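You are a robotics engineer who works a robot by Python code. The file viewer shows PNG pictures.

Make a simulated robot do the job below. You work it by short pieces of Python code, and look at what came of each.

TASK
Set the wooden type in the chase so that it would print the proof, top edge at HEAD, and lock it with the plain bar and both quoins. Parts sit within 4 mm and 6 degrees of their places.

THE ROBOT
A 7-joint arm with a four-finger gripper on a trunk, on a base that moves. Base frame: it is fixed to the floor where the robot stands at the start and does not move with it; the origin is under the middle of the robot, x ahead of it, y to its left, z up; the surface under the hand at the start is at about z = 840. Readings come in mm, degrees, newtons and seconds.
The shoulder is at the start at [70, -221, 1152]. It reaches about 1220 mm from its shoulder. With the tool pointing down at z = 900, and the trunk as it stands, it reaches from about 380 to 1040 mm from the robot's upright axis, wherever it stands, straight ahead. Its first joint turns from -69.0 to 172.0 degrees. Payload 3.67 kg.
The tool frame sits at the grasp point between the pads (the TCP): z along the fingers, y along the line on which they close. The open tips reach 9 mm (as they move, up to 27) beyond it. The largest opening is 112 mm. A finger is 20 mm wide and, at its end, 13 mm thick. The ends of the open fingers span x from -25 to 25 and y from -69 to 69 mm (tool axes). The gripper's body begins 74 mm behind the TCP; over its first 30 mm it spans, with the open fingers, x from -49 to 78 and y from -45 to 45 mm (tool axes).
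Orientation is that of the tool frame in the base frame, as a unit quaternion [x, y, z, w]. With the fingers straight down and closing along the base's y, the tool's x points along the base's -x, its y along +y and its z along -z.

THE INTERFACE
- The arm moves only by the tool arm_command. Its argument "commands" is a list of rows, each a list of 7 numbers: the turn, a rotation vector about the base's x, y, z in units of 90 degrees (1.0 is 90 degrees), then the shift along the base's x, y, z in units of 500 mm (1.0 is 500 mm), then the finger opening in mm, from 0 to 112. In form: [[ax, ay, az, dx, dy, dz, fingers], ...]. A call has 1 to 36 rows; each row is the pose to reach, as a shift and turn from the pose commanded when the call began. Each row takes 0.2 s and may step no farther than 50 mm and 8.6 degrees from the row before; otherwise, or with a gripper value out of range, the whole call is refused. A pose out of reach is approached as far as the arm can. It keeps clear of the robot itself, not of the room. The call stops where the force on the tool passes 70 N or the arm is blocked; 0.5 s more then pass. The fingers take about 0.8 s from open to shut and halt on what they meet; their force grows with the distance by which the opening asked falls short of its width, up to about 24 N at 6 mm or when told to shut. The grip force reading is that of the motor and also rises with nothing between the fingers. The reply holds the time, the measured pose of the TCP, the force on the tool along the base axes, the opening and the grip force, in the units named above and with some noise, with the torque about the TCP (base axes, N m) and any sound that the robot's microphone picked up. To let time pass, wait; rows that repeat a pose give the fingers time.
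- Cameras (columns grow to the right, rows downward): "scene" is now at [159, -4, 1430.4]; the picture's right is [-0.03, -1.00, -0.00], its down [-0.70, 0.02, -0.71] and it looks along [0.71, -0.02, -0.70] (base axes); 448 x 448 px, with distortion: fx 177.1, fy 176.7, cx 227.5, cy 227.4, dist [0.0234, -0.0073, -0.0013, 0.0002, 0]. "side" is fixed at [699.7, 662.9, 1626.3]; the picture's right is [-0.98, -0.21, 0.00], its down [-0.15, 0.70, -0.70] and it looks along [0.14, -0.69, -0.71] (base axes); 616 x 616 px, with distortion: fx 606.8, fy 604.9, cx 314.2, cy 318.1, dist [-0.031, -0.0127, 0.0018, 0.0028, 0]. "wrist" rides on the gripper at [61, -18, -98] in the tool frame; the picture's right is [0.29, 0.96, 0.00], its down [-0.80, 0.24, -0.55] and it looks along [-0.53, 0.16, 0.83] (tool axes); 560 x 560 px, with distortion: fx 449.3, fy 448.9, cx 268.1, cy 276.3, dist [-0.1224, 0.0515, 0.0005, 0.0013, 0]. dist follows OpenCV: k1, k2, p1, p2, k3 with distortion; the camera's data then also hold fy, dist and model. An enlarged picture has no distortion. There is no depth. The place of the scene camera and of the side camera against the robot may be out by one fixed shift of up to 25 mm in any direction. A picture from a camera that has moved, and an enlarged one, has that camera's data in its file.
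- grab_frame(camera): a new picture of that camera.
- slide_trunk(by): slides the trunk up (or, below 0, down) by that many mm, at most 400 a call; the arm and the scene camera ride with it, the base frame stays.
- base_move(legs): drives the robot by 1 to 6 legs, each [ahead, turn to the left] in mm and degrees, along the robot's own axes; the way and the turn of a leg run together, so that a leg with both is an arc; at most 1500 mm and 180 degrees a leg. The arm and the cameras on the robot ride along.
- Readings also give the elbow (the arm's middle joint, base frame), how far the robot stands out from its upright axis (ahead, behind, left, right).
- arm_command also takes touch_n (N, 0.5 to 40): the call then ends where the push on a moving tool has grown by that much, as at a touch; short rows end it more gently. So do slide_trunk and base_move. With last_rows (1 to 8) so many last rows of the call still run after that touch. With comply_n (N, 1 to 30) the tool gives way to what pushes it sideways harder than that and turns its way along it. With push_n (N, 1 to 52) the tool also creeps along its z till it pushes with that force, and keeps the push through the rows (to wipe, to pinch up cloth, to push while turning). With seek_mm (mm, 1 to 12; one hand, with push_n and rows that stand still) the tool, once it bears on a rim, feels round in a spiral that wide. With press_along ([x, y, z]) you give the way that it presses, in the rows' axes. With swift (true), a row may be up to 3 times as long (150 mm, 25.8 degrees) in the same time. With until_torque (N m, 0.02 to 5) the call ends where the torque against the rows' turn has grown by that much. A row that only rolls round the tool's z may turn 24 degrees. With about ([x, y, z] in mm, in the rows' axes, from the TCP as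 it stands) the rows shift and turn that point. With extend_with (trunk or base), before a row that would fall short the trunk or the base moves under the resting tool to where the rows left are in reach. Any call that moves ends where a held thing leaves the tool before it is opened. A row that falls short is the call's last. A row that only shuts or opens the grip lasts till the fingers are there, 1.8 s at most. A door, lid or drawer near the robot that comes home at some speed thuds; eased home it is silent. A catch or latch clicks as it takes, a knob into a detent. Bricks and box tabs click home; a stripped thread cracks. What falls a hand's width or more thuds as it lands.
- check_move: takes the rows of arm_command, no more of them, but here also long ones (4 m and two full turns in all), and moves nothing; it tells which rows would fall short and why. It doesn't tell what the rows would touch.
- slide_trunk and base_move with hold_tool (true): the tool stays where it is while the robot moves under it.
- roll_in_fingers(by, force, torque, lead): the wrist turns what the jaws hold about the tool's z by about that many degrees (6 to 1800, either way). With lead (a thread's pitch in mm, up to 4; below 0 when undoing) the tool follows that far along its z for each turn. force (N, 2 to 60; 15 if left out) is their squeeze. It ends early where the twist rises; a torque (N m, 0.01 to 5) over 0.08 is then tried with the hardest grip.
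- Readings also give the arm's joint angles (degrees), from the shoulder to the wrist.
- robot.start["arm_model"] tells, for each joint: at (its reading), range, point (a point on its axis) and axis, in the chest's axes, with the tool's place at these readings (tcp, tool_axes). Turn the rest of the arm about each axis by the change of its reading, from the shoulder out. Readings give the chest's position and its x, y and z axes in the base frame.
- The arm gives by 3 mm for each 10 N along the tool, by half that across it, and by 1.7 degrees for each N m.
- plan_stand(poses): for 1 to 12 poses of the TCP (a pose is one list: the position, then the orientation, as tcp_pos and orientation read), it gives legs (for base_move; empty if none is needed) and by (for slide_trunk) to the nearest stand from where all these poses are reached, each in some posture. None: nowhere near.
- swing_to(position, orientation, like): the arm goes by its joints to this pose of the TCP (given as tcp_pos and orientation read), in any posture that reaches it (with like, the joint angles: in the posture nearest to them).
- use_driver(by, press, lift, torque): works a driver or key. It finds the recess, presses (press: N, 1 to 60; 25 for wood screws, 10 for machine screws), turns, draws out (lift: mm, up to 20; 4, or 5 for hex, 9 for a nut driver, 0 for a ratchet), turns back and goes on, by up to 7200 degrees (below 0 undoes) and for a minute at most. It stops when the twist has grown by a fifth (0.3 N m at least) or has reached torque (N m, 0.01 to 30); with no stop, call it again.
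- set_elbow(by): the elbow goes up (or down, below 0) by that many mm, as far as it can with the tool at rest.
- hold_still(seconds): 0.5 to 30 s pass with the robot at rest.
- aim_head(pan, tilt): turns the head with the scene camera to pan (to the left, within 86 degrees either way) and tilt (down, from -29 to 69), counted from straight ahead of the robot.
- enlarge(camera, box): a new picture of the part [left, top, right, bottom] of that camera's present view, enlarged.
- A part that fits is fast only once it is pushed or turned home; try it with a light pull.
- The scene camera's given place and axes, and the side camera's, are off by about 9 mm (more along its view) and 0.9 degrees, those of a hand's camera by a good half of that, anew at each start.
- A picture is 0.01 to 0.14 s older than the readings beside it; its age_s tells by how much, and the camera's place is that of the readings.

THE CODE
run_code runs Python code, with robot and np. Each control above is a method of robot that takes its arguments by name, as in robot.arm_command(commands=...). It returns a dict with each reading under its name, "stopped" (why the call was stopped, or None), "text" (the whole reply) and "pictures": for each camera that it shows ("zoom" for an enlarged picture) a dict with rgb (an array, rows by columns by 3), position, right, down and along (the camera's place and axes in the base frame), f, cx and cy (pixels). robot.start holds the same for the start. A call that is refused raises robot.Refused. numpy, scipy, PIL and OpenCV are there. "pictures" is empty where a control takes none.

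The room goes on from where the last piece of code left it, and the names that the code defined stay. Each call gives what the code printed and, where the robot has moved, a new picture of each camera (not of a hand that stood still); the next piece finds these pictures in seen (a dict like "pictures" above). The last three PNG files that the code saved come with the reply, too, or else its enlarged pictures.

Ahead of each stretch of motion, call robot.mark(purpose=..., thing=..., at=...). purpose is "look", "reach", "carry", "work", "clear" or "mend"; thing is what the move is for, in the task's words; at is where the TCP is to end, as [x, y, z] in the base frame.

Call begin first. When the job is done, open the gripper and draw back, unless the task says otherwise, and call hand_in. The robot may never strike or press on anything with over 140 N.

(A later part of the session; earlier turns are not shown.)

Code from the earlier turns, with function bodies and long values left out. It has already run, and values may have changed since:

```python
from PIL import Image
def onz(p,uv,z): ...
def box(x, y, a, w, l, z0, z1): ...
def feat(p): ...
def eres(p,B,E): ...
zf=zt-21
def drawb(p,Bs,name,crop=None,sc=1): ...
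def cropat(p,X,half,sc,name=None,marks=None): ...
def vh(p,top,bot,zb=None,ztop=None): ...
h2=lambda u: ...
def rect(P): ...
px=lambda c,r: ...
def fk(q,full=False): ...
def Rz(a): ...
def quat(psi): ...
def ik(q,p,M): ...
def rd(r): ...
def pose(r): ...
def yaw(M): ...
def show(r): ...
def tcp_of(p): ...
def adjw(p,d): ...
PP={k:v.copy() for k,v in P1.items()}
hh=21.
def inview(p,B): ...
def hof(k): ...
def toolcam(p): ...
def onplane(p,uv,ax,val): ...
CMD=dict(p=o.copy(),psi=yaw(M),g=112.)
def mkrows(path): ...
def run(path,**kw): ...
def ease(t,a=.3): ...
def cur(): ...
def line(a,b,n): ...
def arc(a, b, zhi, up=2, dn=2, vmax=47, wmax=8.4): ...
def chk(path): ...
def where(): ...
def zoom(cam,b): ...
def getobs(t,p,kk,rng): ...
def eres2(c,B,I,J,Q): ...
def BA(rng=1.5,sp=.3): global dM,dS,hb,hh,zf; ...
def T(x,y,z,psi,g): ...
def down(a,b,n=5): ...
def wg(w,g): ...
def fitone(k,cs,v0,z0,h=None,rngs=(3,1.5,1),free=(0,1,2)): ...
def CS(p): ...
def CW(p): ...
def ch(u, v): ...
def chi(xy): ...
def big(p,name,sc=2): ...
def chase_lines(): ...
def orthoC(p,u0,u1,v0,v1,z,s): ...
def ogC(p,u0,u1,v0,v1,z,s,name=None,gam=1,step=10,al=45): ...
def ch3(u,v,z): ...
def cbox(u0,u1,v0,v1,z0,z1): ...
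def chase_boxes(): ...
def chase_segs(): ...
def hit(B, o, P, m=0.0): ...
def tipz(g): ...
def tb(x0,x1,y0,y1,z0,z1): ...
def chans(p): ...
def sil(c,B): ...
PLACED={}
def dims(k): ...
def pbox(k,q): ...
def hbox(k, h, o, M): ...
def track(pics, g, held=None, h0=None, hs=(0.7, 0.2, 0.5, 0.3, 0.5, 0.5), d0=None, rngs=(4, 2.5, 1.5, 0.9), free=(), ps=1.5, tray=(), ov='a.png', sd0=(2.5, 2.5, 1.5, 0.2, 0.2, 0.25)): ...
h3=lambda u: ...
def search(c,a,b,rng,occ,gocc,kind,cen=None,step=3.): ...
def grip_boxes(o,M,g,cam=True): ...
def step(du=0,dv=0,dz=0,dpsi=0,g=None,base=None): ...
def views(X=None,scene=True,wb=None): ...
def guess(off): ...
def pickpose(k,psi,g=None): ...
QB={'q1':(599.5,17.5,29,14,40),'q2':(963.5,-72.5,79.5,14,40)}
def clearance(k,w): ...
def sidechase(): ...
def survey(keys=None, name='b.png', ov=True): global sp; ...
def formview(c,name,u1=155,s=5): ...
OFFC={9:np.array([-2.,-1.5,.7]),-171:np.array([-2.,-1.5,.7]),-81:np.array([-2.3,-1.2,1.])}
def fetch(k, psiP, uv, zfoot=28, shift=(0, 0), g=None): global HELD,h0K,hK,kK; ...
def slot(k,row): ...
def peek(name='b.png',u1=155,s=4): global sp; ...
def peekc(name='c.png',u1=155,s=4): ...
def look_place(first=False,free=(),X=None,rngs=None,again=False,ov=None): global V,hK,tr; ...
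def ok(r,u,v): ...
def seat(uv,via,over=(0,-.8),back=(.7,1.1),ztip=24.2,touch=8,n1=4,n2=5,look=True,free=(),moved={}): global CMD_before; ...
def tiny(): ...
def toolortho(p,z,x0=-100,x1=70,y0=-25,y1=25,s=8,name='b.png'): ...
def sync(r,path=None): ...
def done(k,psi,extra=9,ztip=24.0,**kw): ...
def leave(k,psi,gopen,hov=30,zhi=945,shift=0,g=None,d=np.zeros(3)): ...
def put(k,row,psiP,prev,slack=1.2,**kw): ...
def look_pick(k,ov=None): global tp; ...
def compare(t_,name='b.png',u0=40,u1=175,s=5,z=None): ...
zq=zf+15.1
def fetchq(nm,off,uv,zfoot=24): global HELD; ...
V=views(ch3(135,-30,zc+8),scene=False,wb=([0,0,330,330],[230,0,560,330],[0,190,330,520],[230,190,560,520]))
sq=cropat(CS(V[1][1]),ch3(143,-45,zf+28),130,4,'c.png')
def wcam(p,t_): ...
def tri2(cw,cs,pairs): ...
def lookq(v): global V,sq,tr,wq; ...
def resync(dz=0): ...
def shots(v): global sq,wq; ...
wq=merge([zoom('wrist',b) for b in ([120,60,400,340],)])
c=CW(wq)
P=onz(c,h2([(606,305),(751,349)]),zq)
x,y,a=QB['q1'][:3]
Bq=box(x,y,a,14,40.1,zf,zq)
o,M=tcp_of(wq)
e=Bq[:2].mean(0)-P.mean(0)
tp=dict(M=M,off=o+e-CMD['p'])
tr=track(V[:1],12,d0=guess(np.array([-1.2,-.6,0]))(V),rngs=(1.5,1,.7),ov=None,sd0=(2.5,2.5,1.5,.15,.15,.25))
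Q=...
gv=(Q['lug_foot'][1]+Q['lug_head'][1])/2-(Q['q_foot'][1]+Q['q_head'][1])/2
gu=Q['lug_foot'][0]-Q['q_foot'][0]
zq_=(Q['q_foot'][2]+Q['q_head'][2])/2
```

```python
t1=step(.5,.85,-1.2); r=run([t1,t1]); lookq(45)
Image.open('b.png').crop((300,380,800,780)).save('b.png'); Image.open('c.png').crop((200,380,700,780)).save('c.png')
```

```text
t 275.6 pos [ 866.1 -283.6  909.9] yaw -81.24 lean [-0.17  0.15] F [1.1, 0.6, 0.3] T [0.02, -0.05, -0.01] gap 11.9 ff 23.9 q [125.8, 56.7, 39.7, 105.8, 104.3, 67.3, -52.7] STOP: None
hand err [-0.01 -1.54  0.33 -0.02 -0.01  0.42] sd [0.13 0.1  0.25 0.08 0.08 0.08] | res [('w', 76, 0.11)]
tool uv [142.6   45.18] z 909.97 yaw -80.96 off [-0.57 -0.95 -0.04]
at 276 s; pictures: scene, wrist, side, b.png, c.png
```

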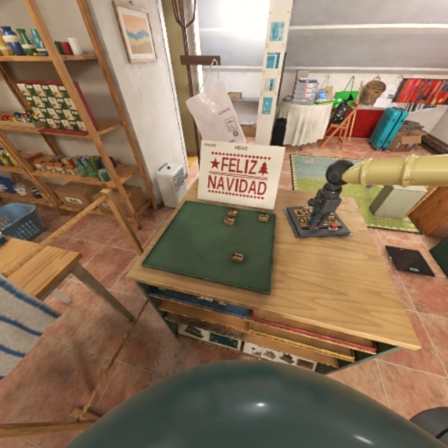

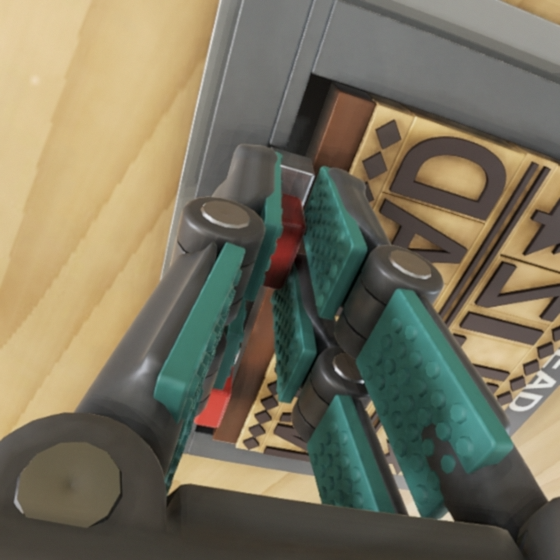

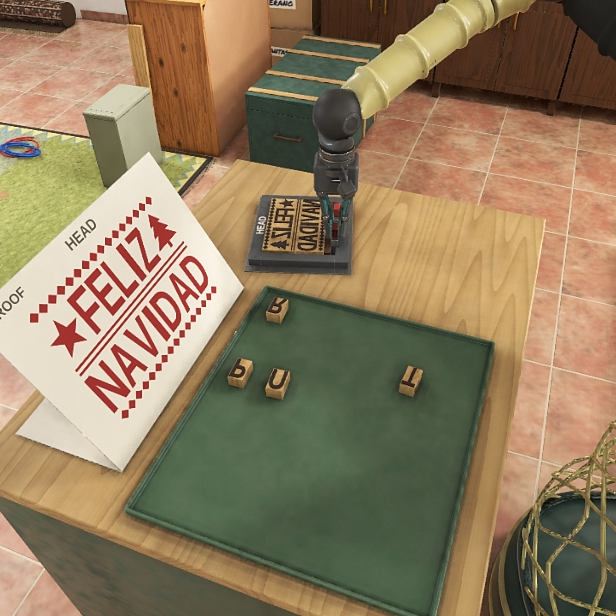

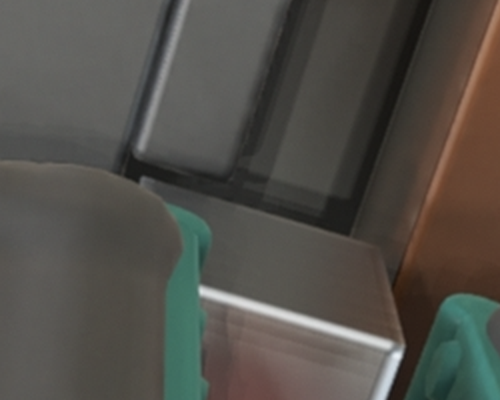

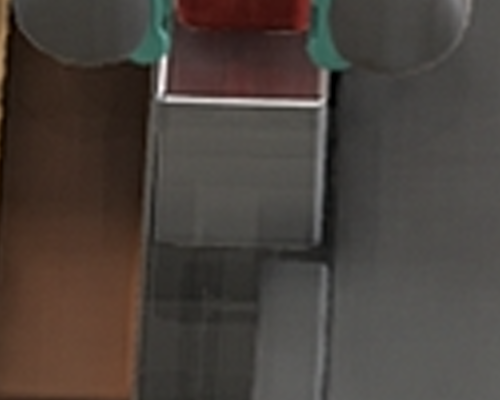

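```python
robot.mark(purpose='work',thing='quoin',at=[*map(float,ch(143.5,45)),895.])
r=robot.arm_command(commands=[[0,0,0,0,0,0,0]]*6,push_n=9); show(r); print(r['text'][-120:]); resync()
if CMD['p'][2]<900:
    r=robot.arm_command(commands=[[0,0,0,0,0,0,0]]*6,push_n=25); show(r); print(r['text'][-60:]); resync()
shots(45)
```

```text
t 277.2 pos [ 865.4 -284.   894.5] yaw -81.24 lean [-0.16 -0.01] F [-4.3, -3.5, 9.1] T [-0.1, 0.07, 0.05] gap 11.9 ff 23.4 q [124.6, 56.4, 39.4, 105.7, 103.6, 66.0, -52.4] STOP: None
 [[0.9896, 0.1436, 0.0005], [-0.1436, 0.9896, 0.0006], [-0.0004, -0.0007, 1.0]]
head pan, tilt: [-1.9, 44.4]
heard: snap
z now 894.7506707345208
t 278.5 pos [ 865.3 -283.9  894.4] yaw -81.40 lean [ 0.17 -0.15] F [-2.8, -6.6, 24.4] T [-0.14, 0.09, 0.05] gap 11.9 ff 23.6 q [124.6, 56.3, 39.3, 105.7, 103.2, 65.8, -52.2] STOP: None
0001], [-0.0015, -0.0003, 1.0]]
head pan, tilt: [-1.9, 44.4]
z now 894.7898438304748
at 279 s; pictures: scene, wrist, side, b.png, c.png
```

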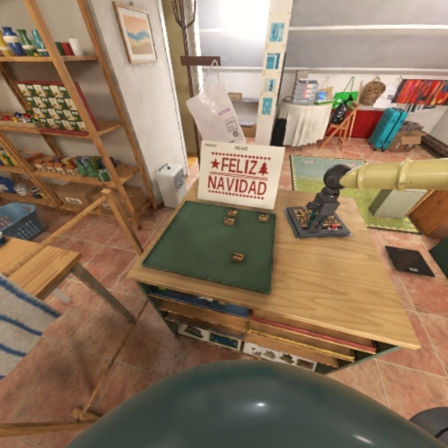

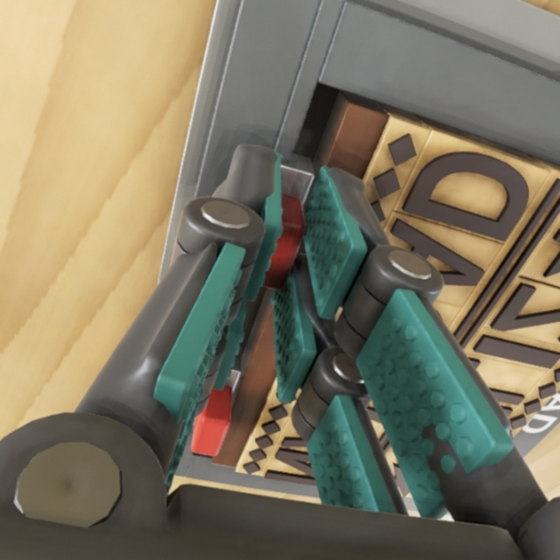

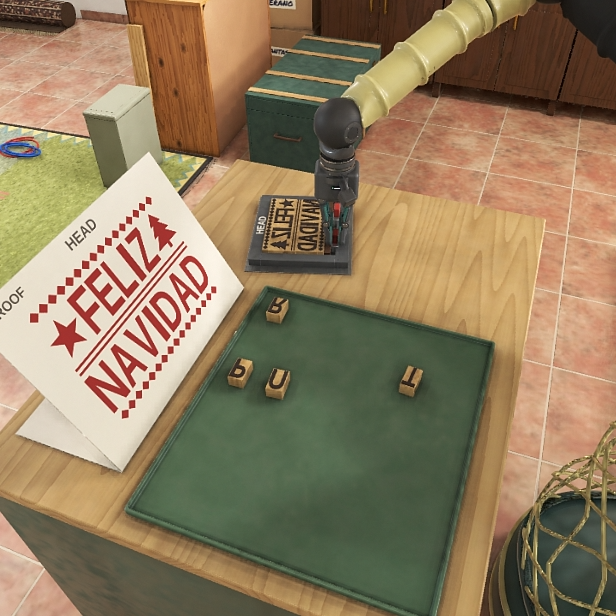

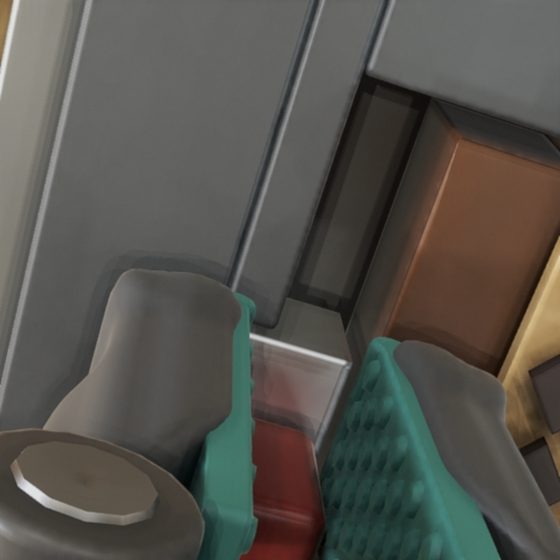

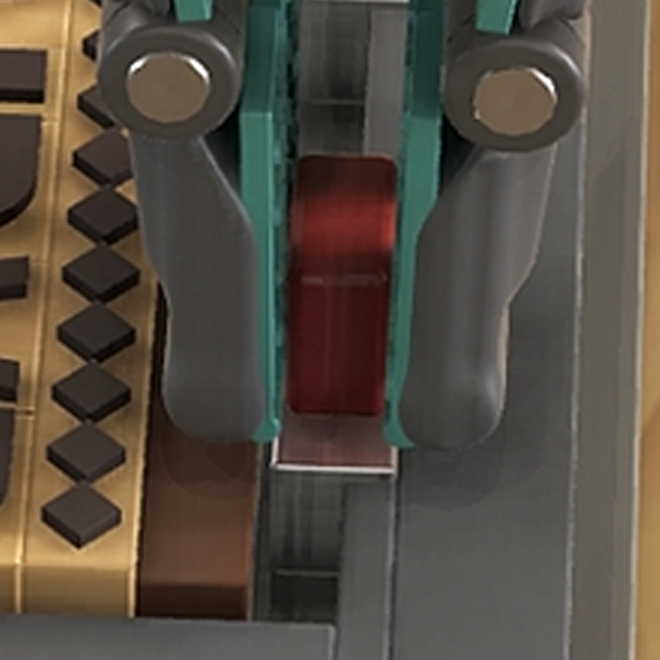

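```python
r=robot.arm_command(commands=[[0,0,0,-.5/500*z/13.5,0,z/500,0] for z in (4,9,13.5,13.5,13.5)]); show(r); print(r['text'][:200]); resync(); shots(45)
Image.open('b.png').resize((300,300)).save('b.png')
```

```text
t 279.6 pos [ 865.4 -284.   894.4] yaw -81.24 lean [ 0.01 -0.16] F [-3.2, -0.6, -5.7] T [-0.07, -0.06, 0.03] gap 11.9 ff 23.9 q [124.8, 56.4, 39.2, 105.9, 103.4, 66.0, -52.2] STOP: None
time: 279.6
tcp_pos: [865.4, -284.0, 894.4]
orientation: [0.651, 0.759, -0.001, 0.001]
contact_force: [-3.2, -0.6, -5.7]
mean force: [-3.88, -0.76, -5.49]
ft_torque: [-0.07, -0.06, 0.03]
finger_gap: 1
z now 895.3043049391883
at 280 s; pictures: scene, wrist, side, c.png, b.png
```

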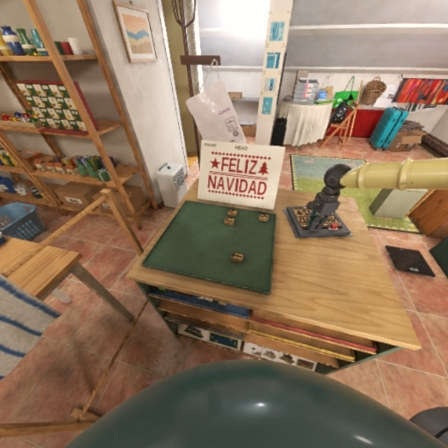

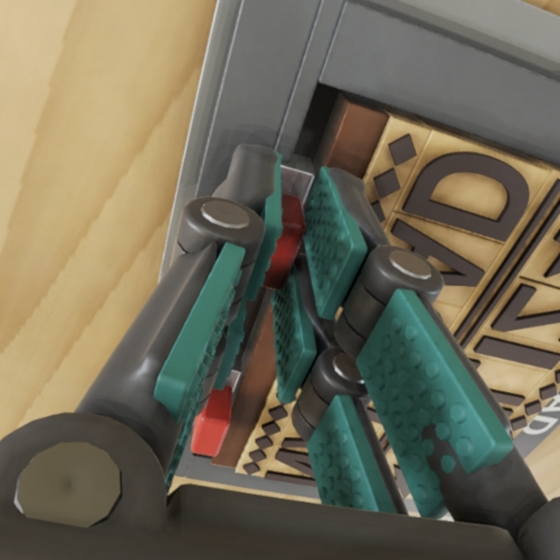

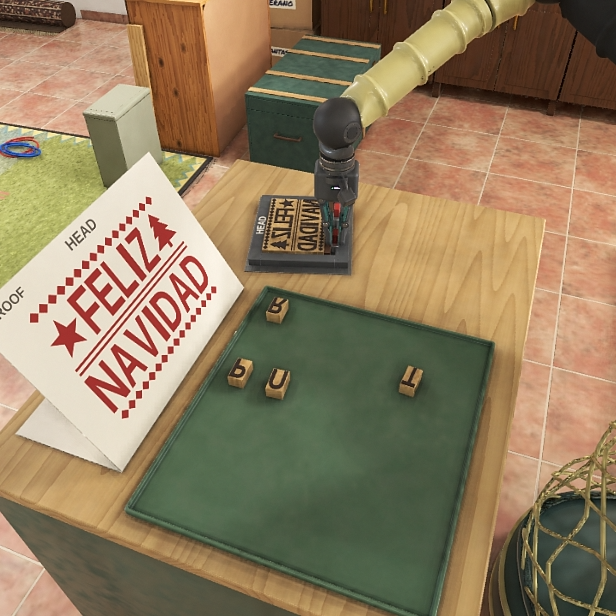

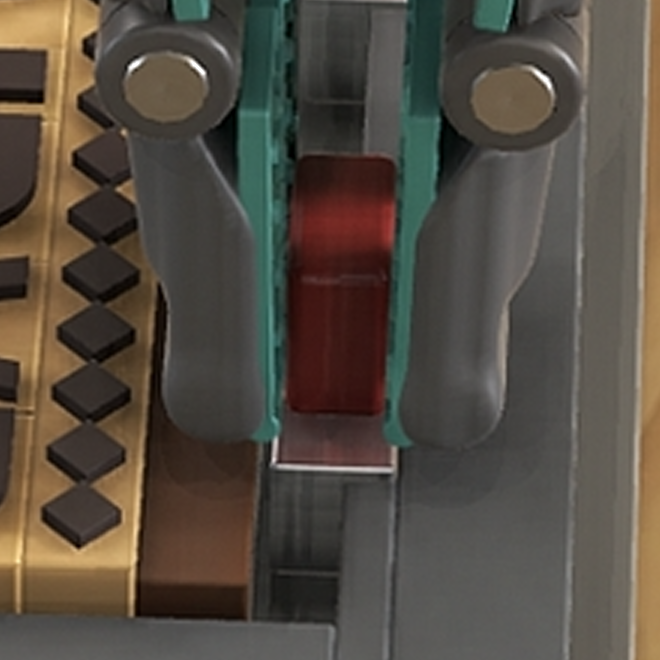

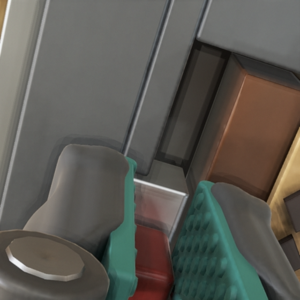

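```python
CMD['p']=np.array([865.,-285.5,897.]); a=wg(cur(),22); t=np.array([730,-290,1040,CMD['psi'],80.])
robot.mark(purpose='clear',thing='quoin',at=[730,-290,1040])
path=[a,a+[0,0,8,0,0],a+[0,0,28,0,0]]; b=path[-1]
path+=[b+(t-b)*np.array([s,s,sz_,0,s]) for s,sz_ in ((.05,.25),(.2,.5),(.45,.72),(.72,.88),(.92,.97),(1,1))]
chk(path); r=run(path)
sp=zoom('side',[244,176,360,292]); big(sp,'a.png',2)
I=ogC(CS(sp),-28,175,-118,120,zf+hh,5,step=10,al=0); I.save('b.png'); I.transpose(Image.FLIP_LEFT_RIGHT).resize((595,507)).save('c.png')
zt_=zoom('side',[120,250,500,616]); c=CS(zt_)
for k in ('R','P','U','T'): print(k,fitone(k,[c],PP[k],zf)[0][:3]-PP[k][:3])
```

```text
every row is in reach
t 282.5 pos [ 729.  -290.1 1041. ] yaw -81.40 lean [0.15 0.17] F [-0.7, 0.0, 0.5] T [-0.02, -0.03, -0.01] gap 80.5 ff 0.0 q [146.1, 69.0, 39.0, 123.7, 106.2, 82.9, -45.2] STOP: None
R [-0.18 -0.09 -0.64]
P [ 0.29 -0.21 -0.12]
U [ 0.18 -0.18  0.17]
T [ 0.14 -0.11 -0.58]
at 283 s; pictures: scene, wrist, side, a.png, b.png, c.png
```

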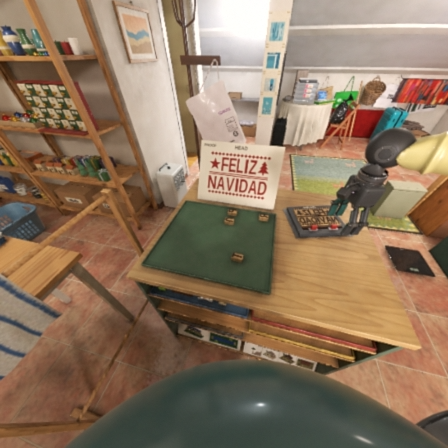

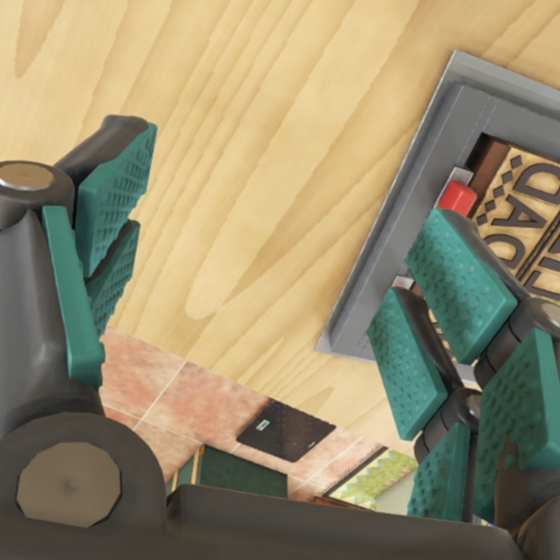

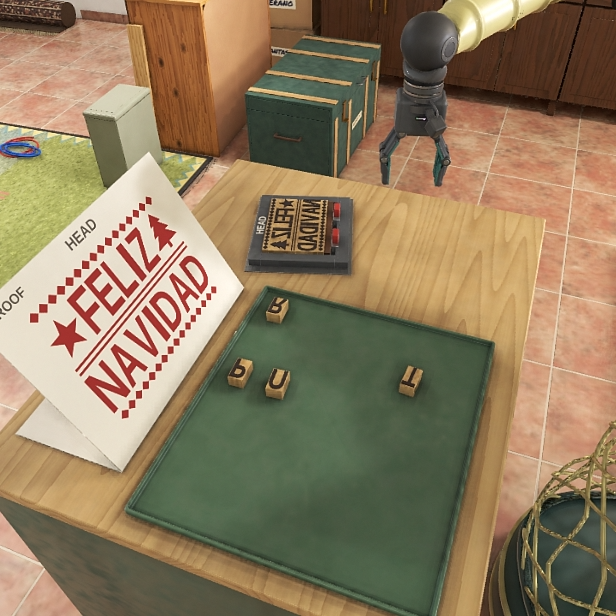

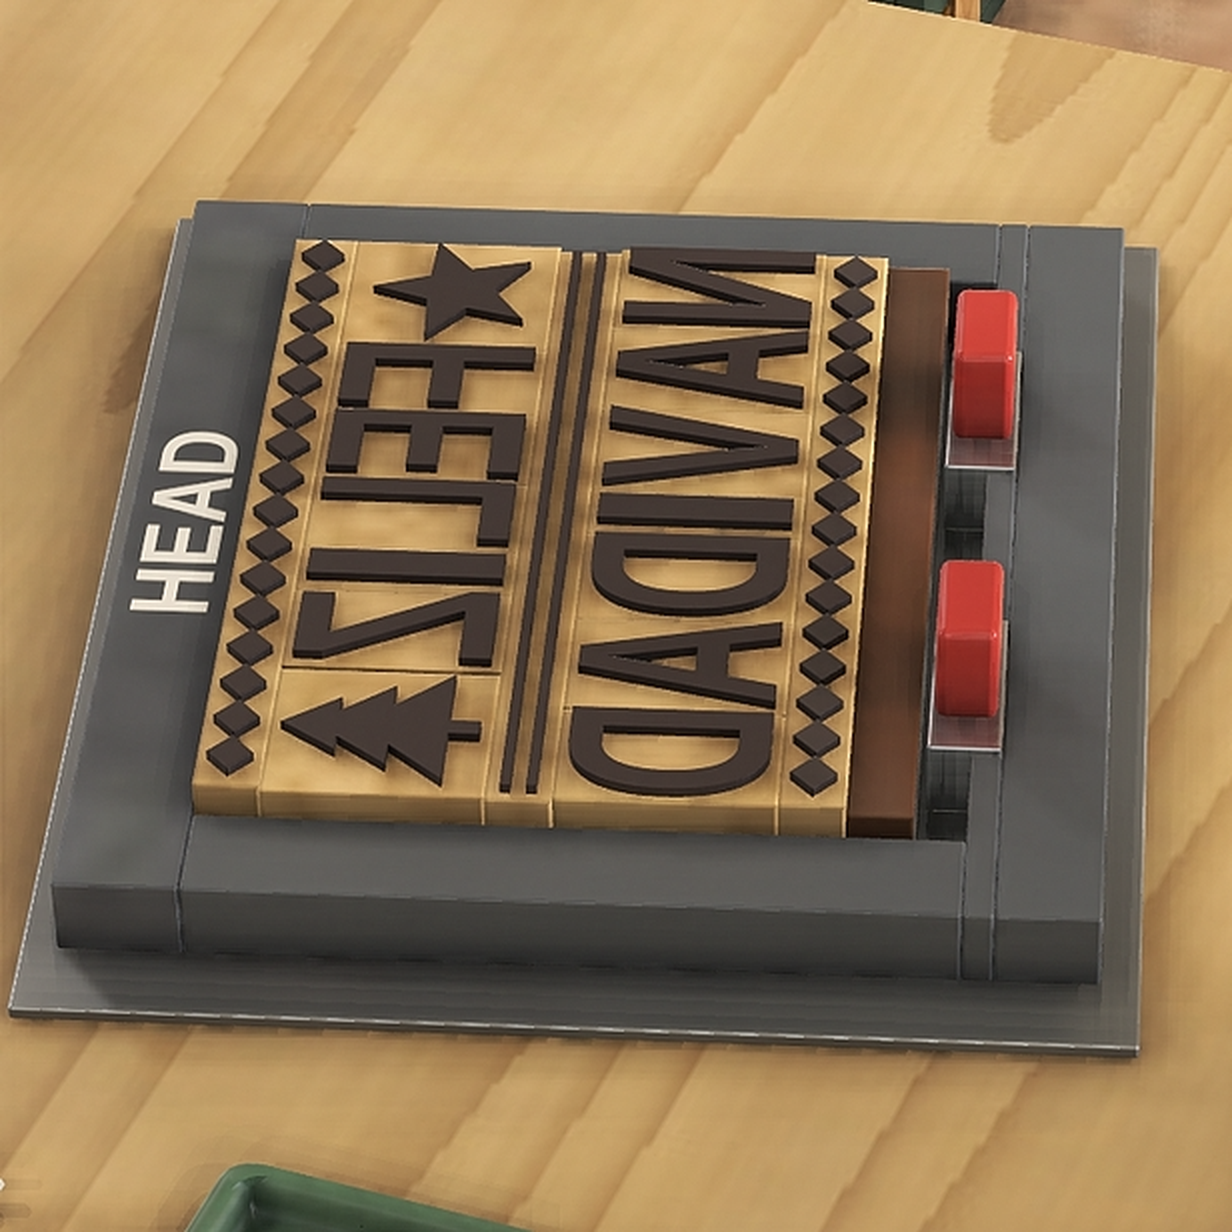

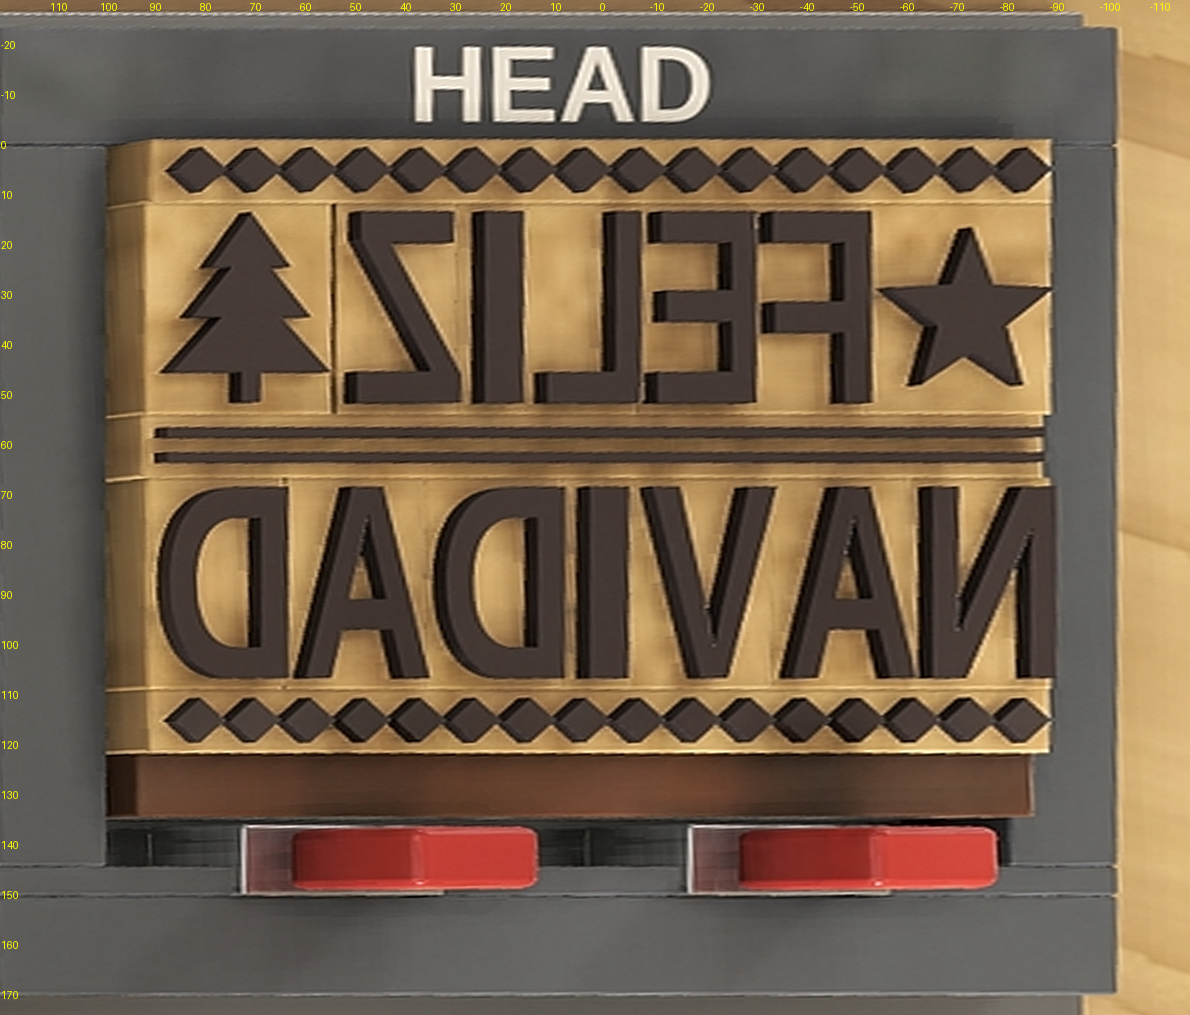

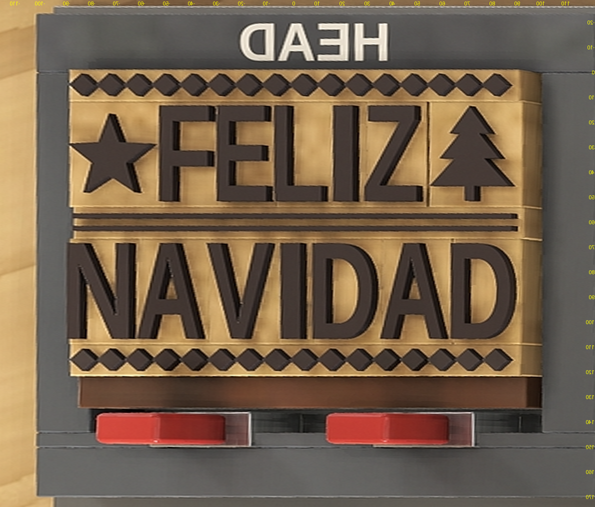

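Request:
hand_in()

```text
Handed in.
```

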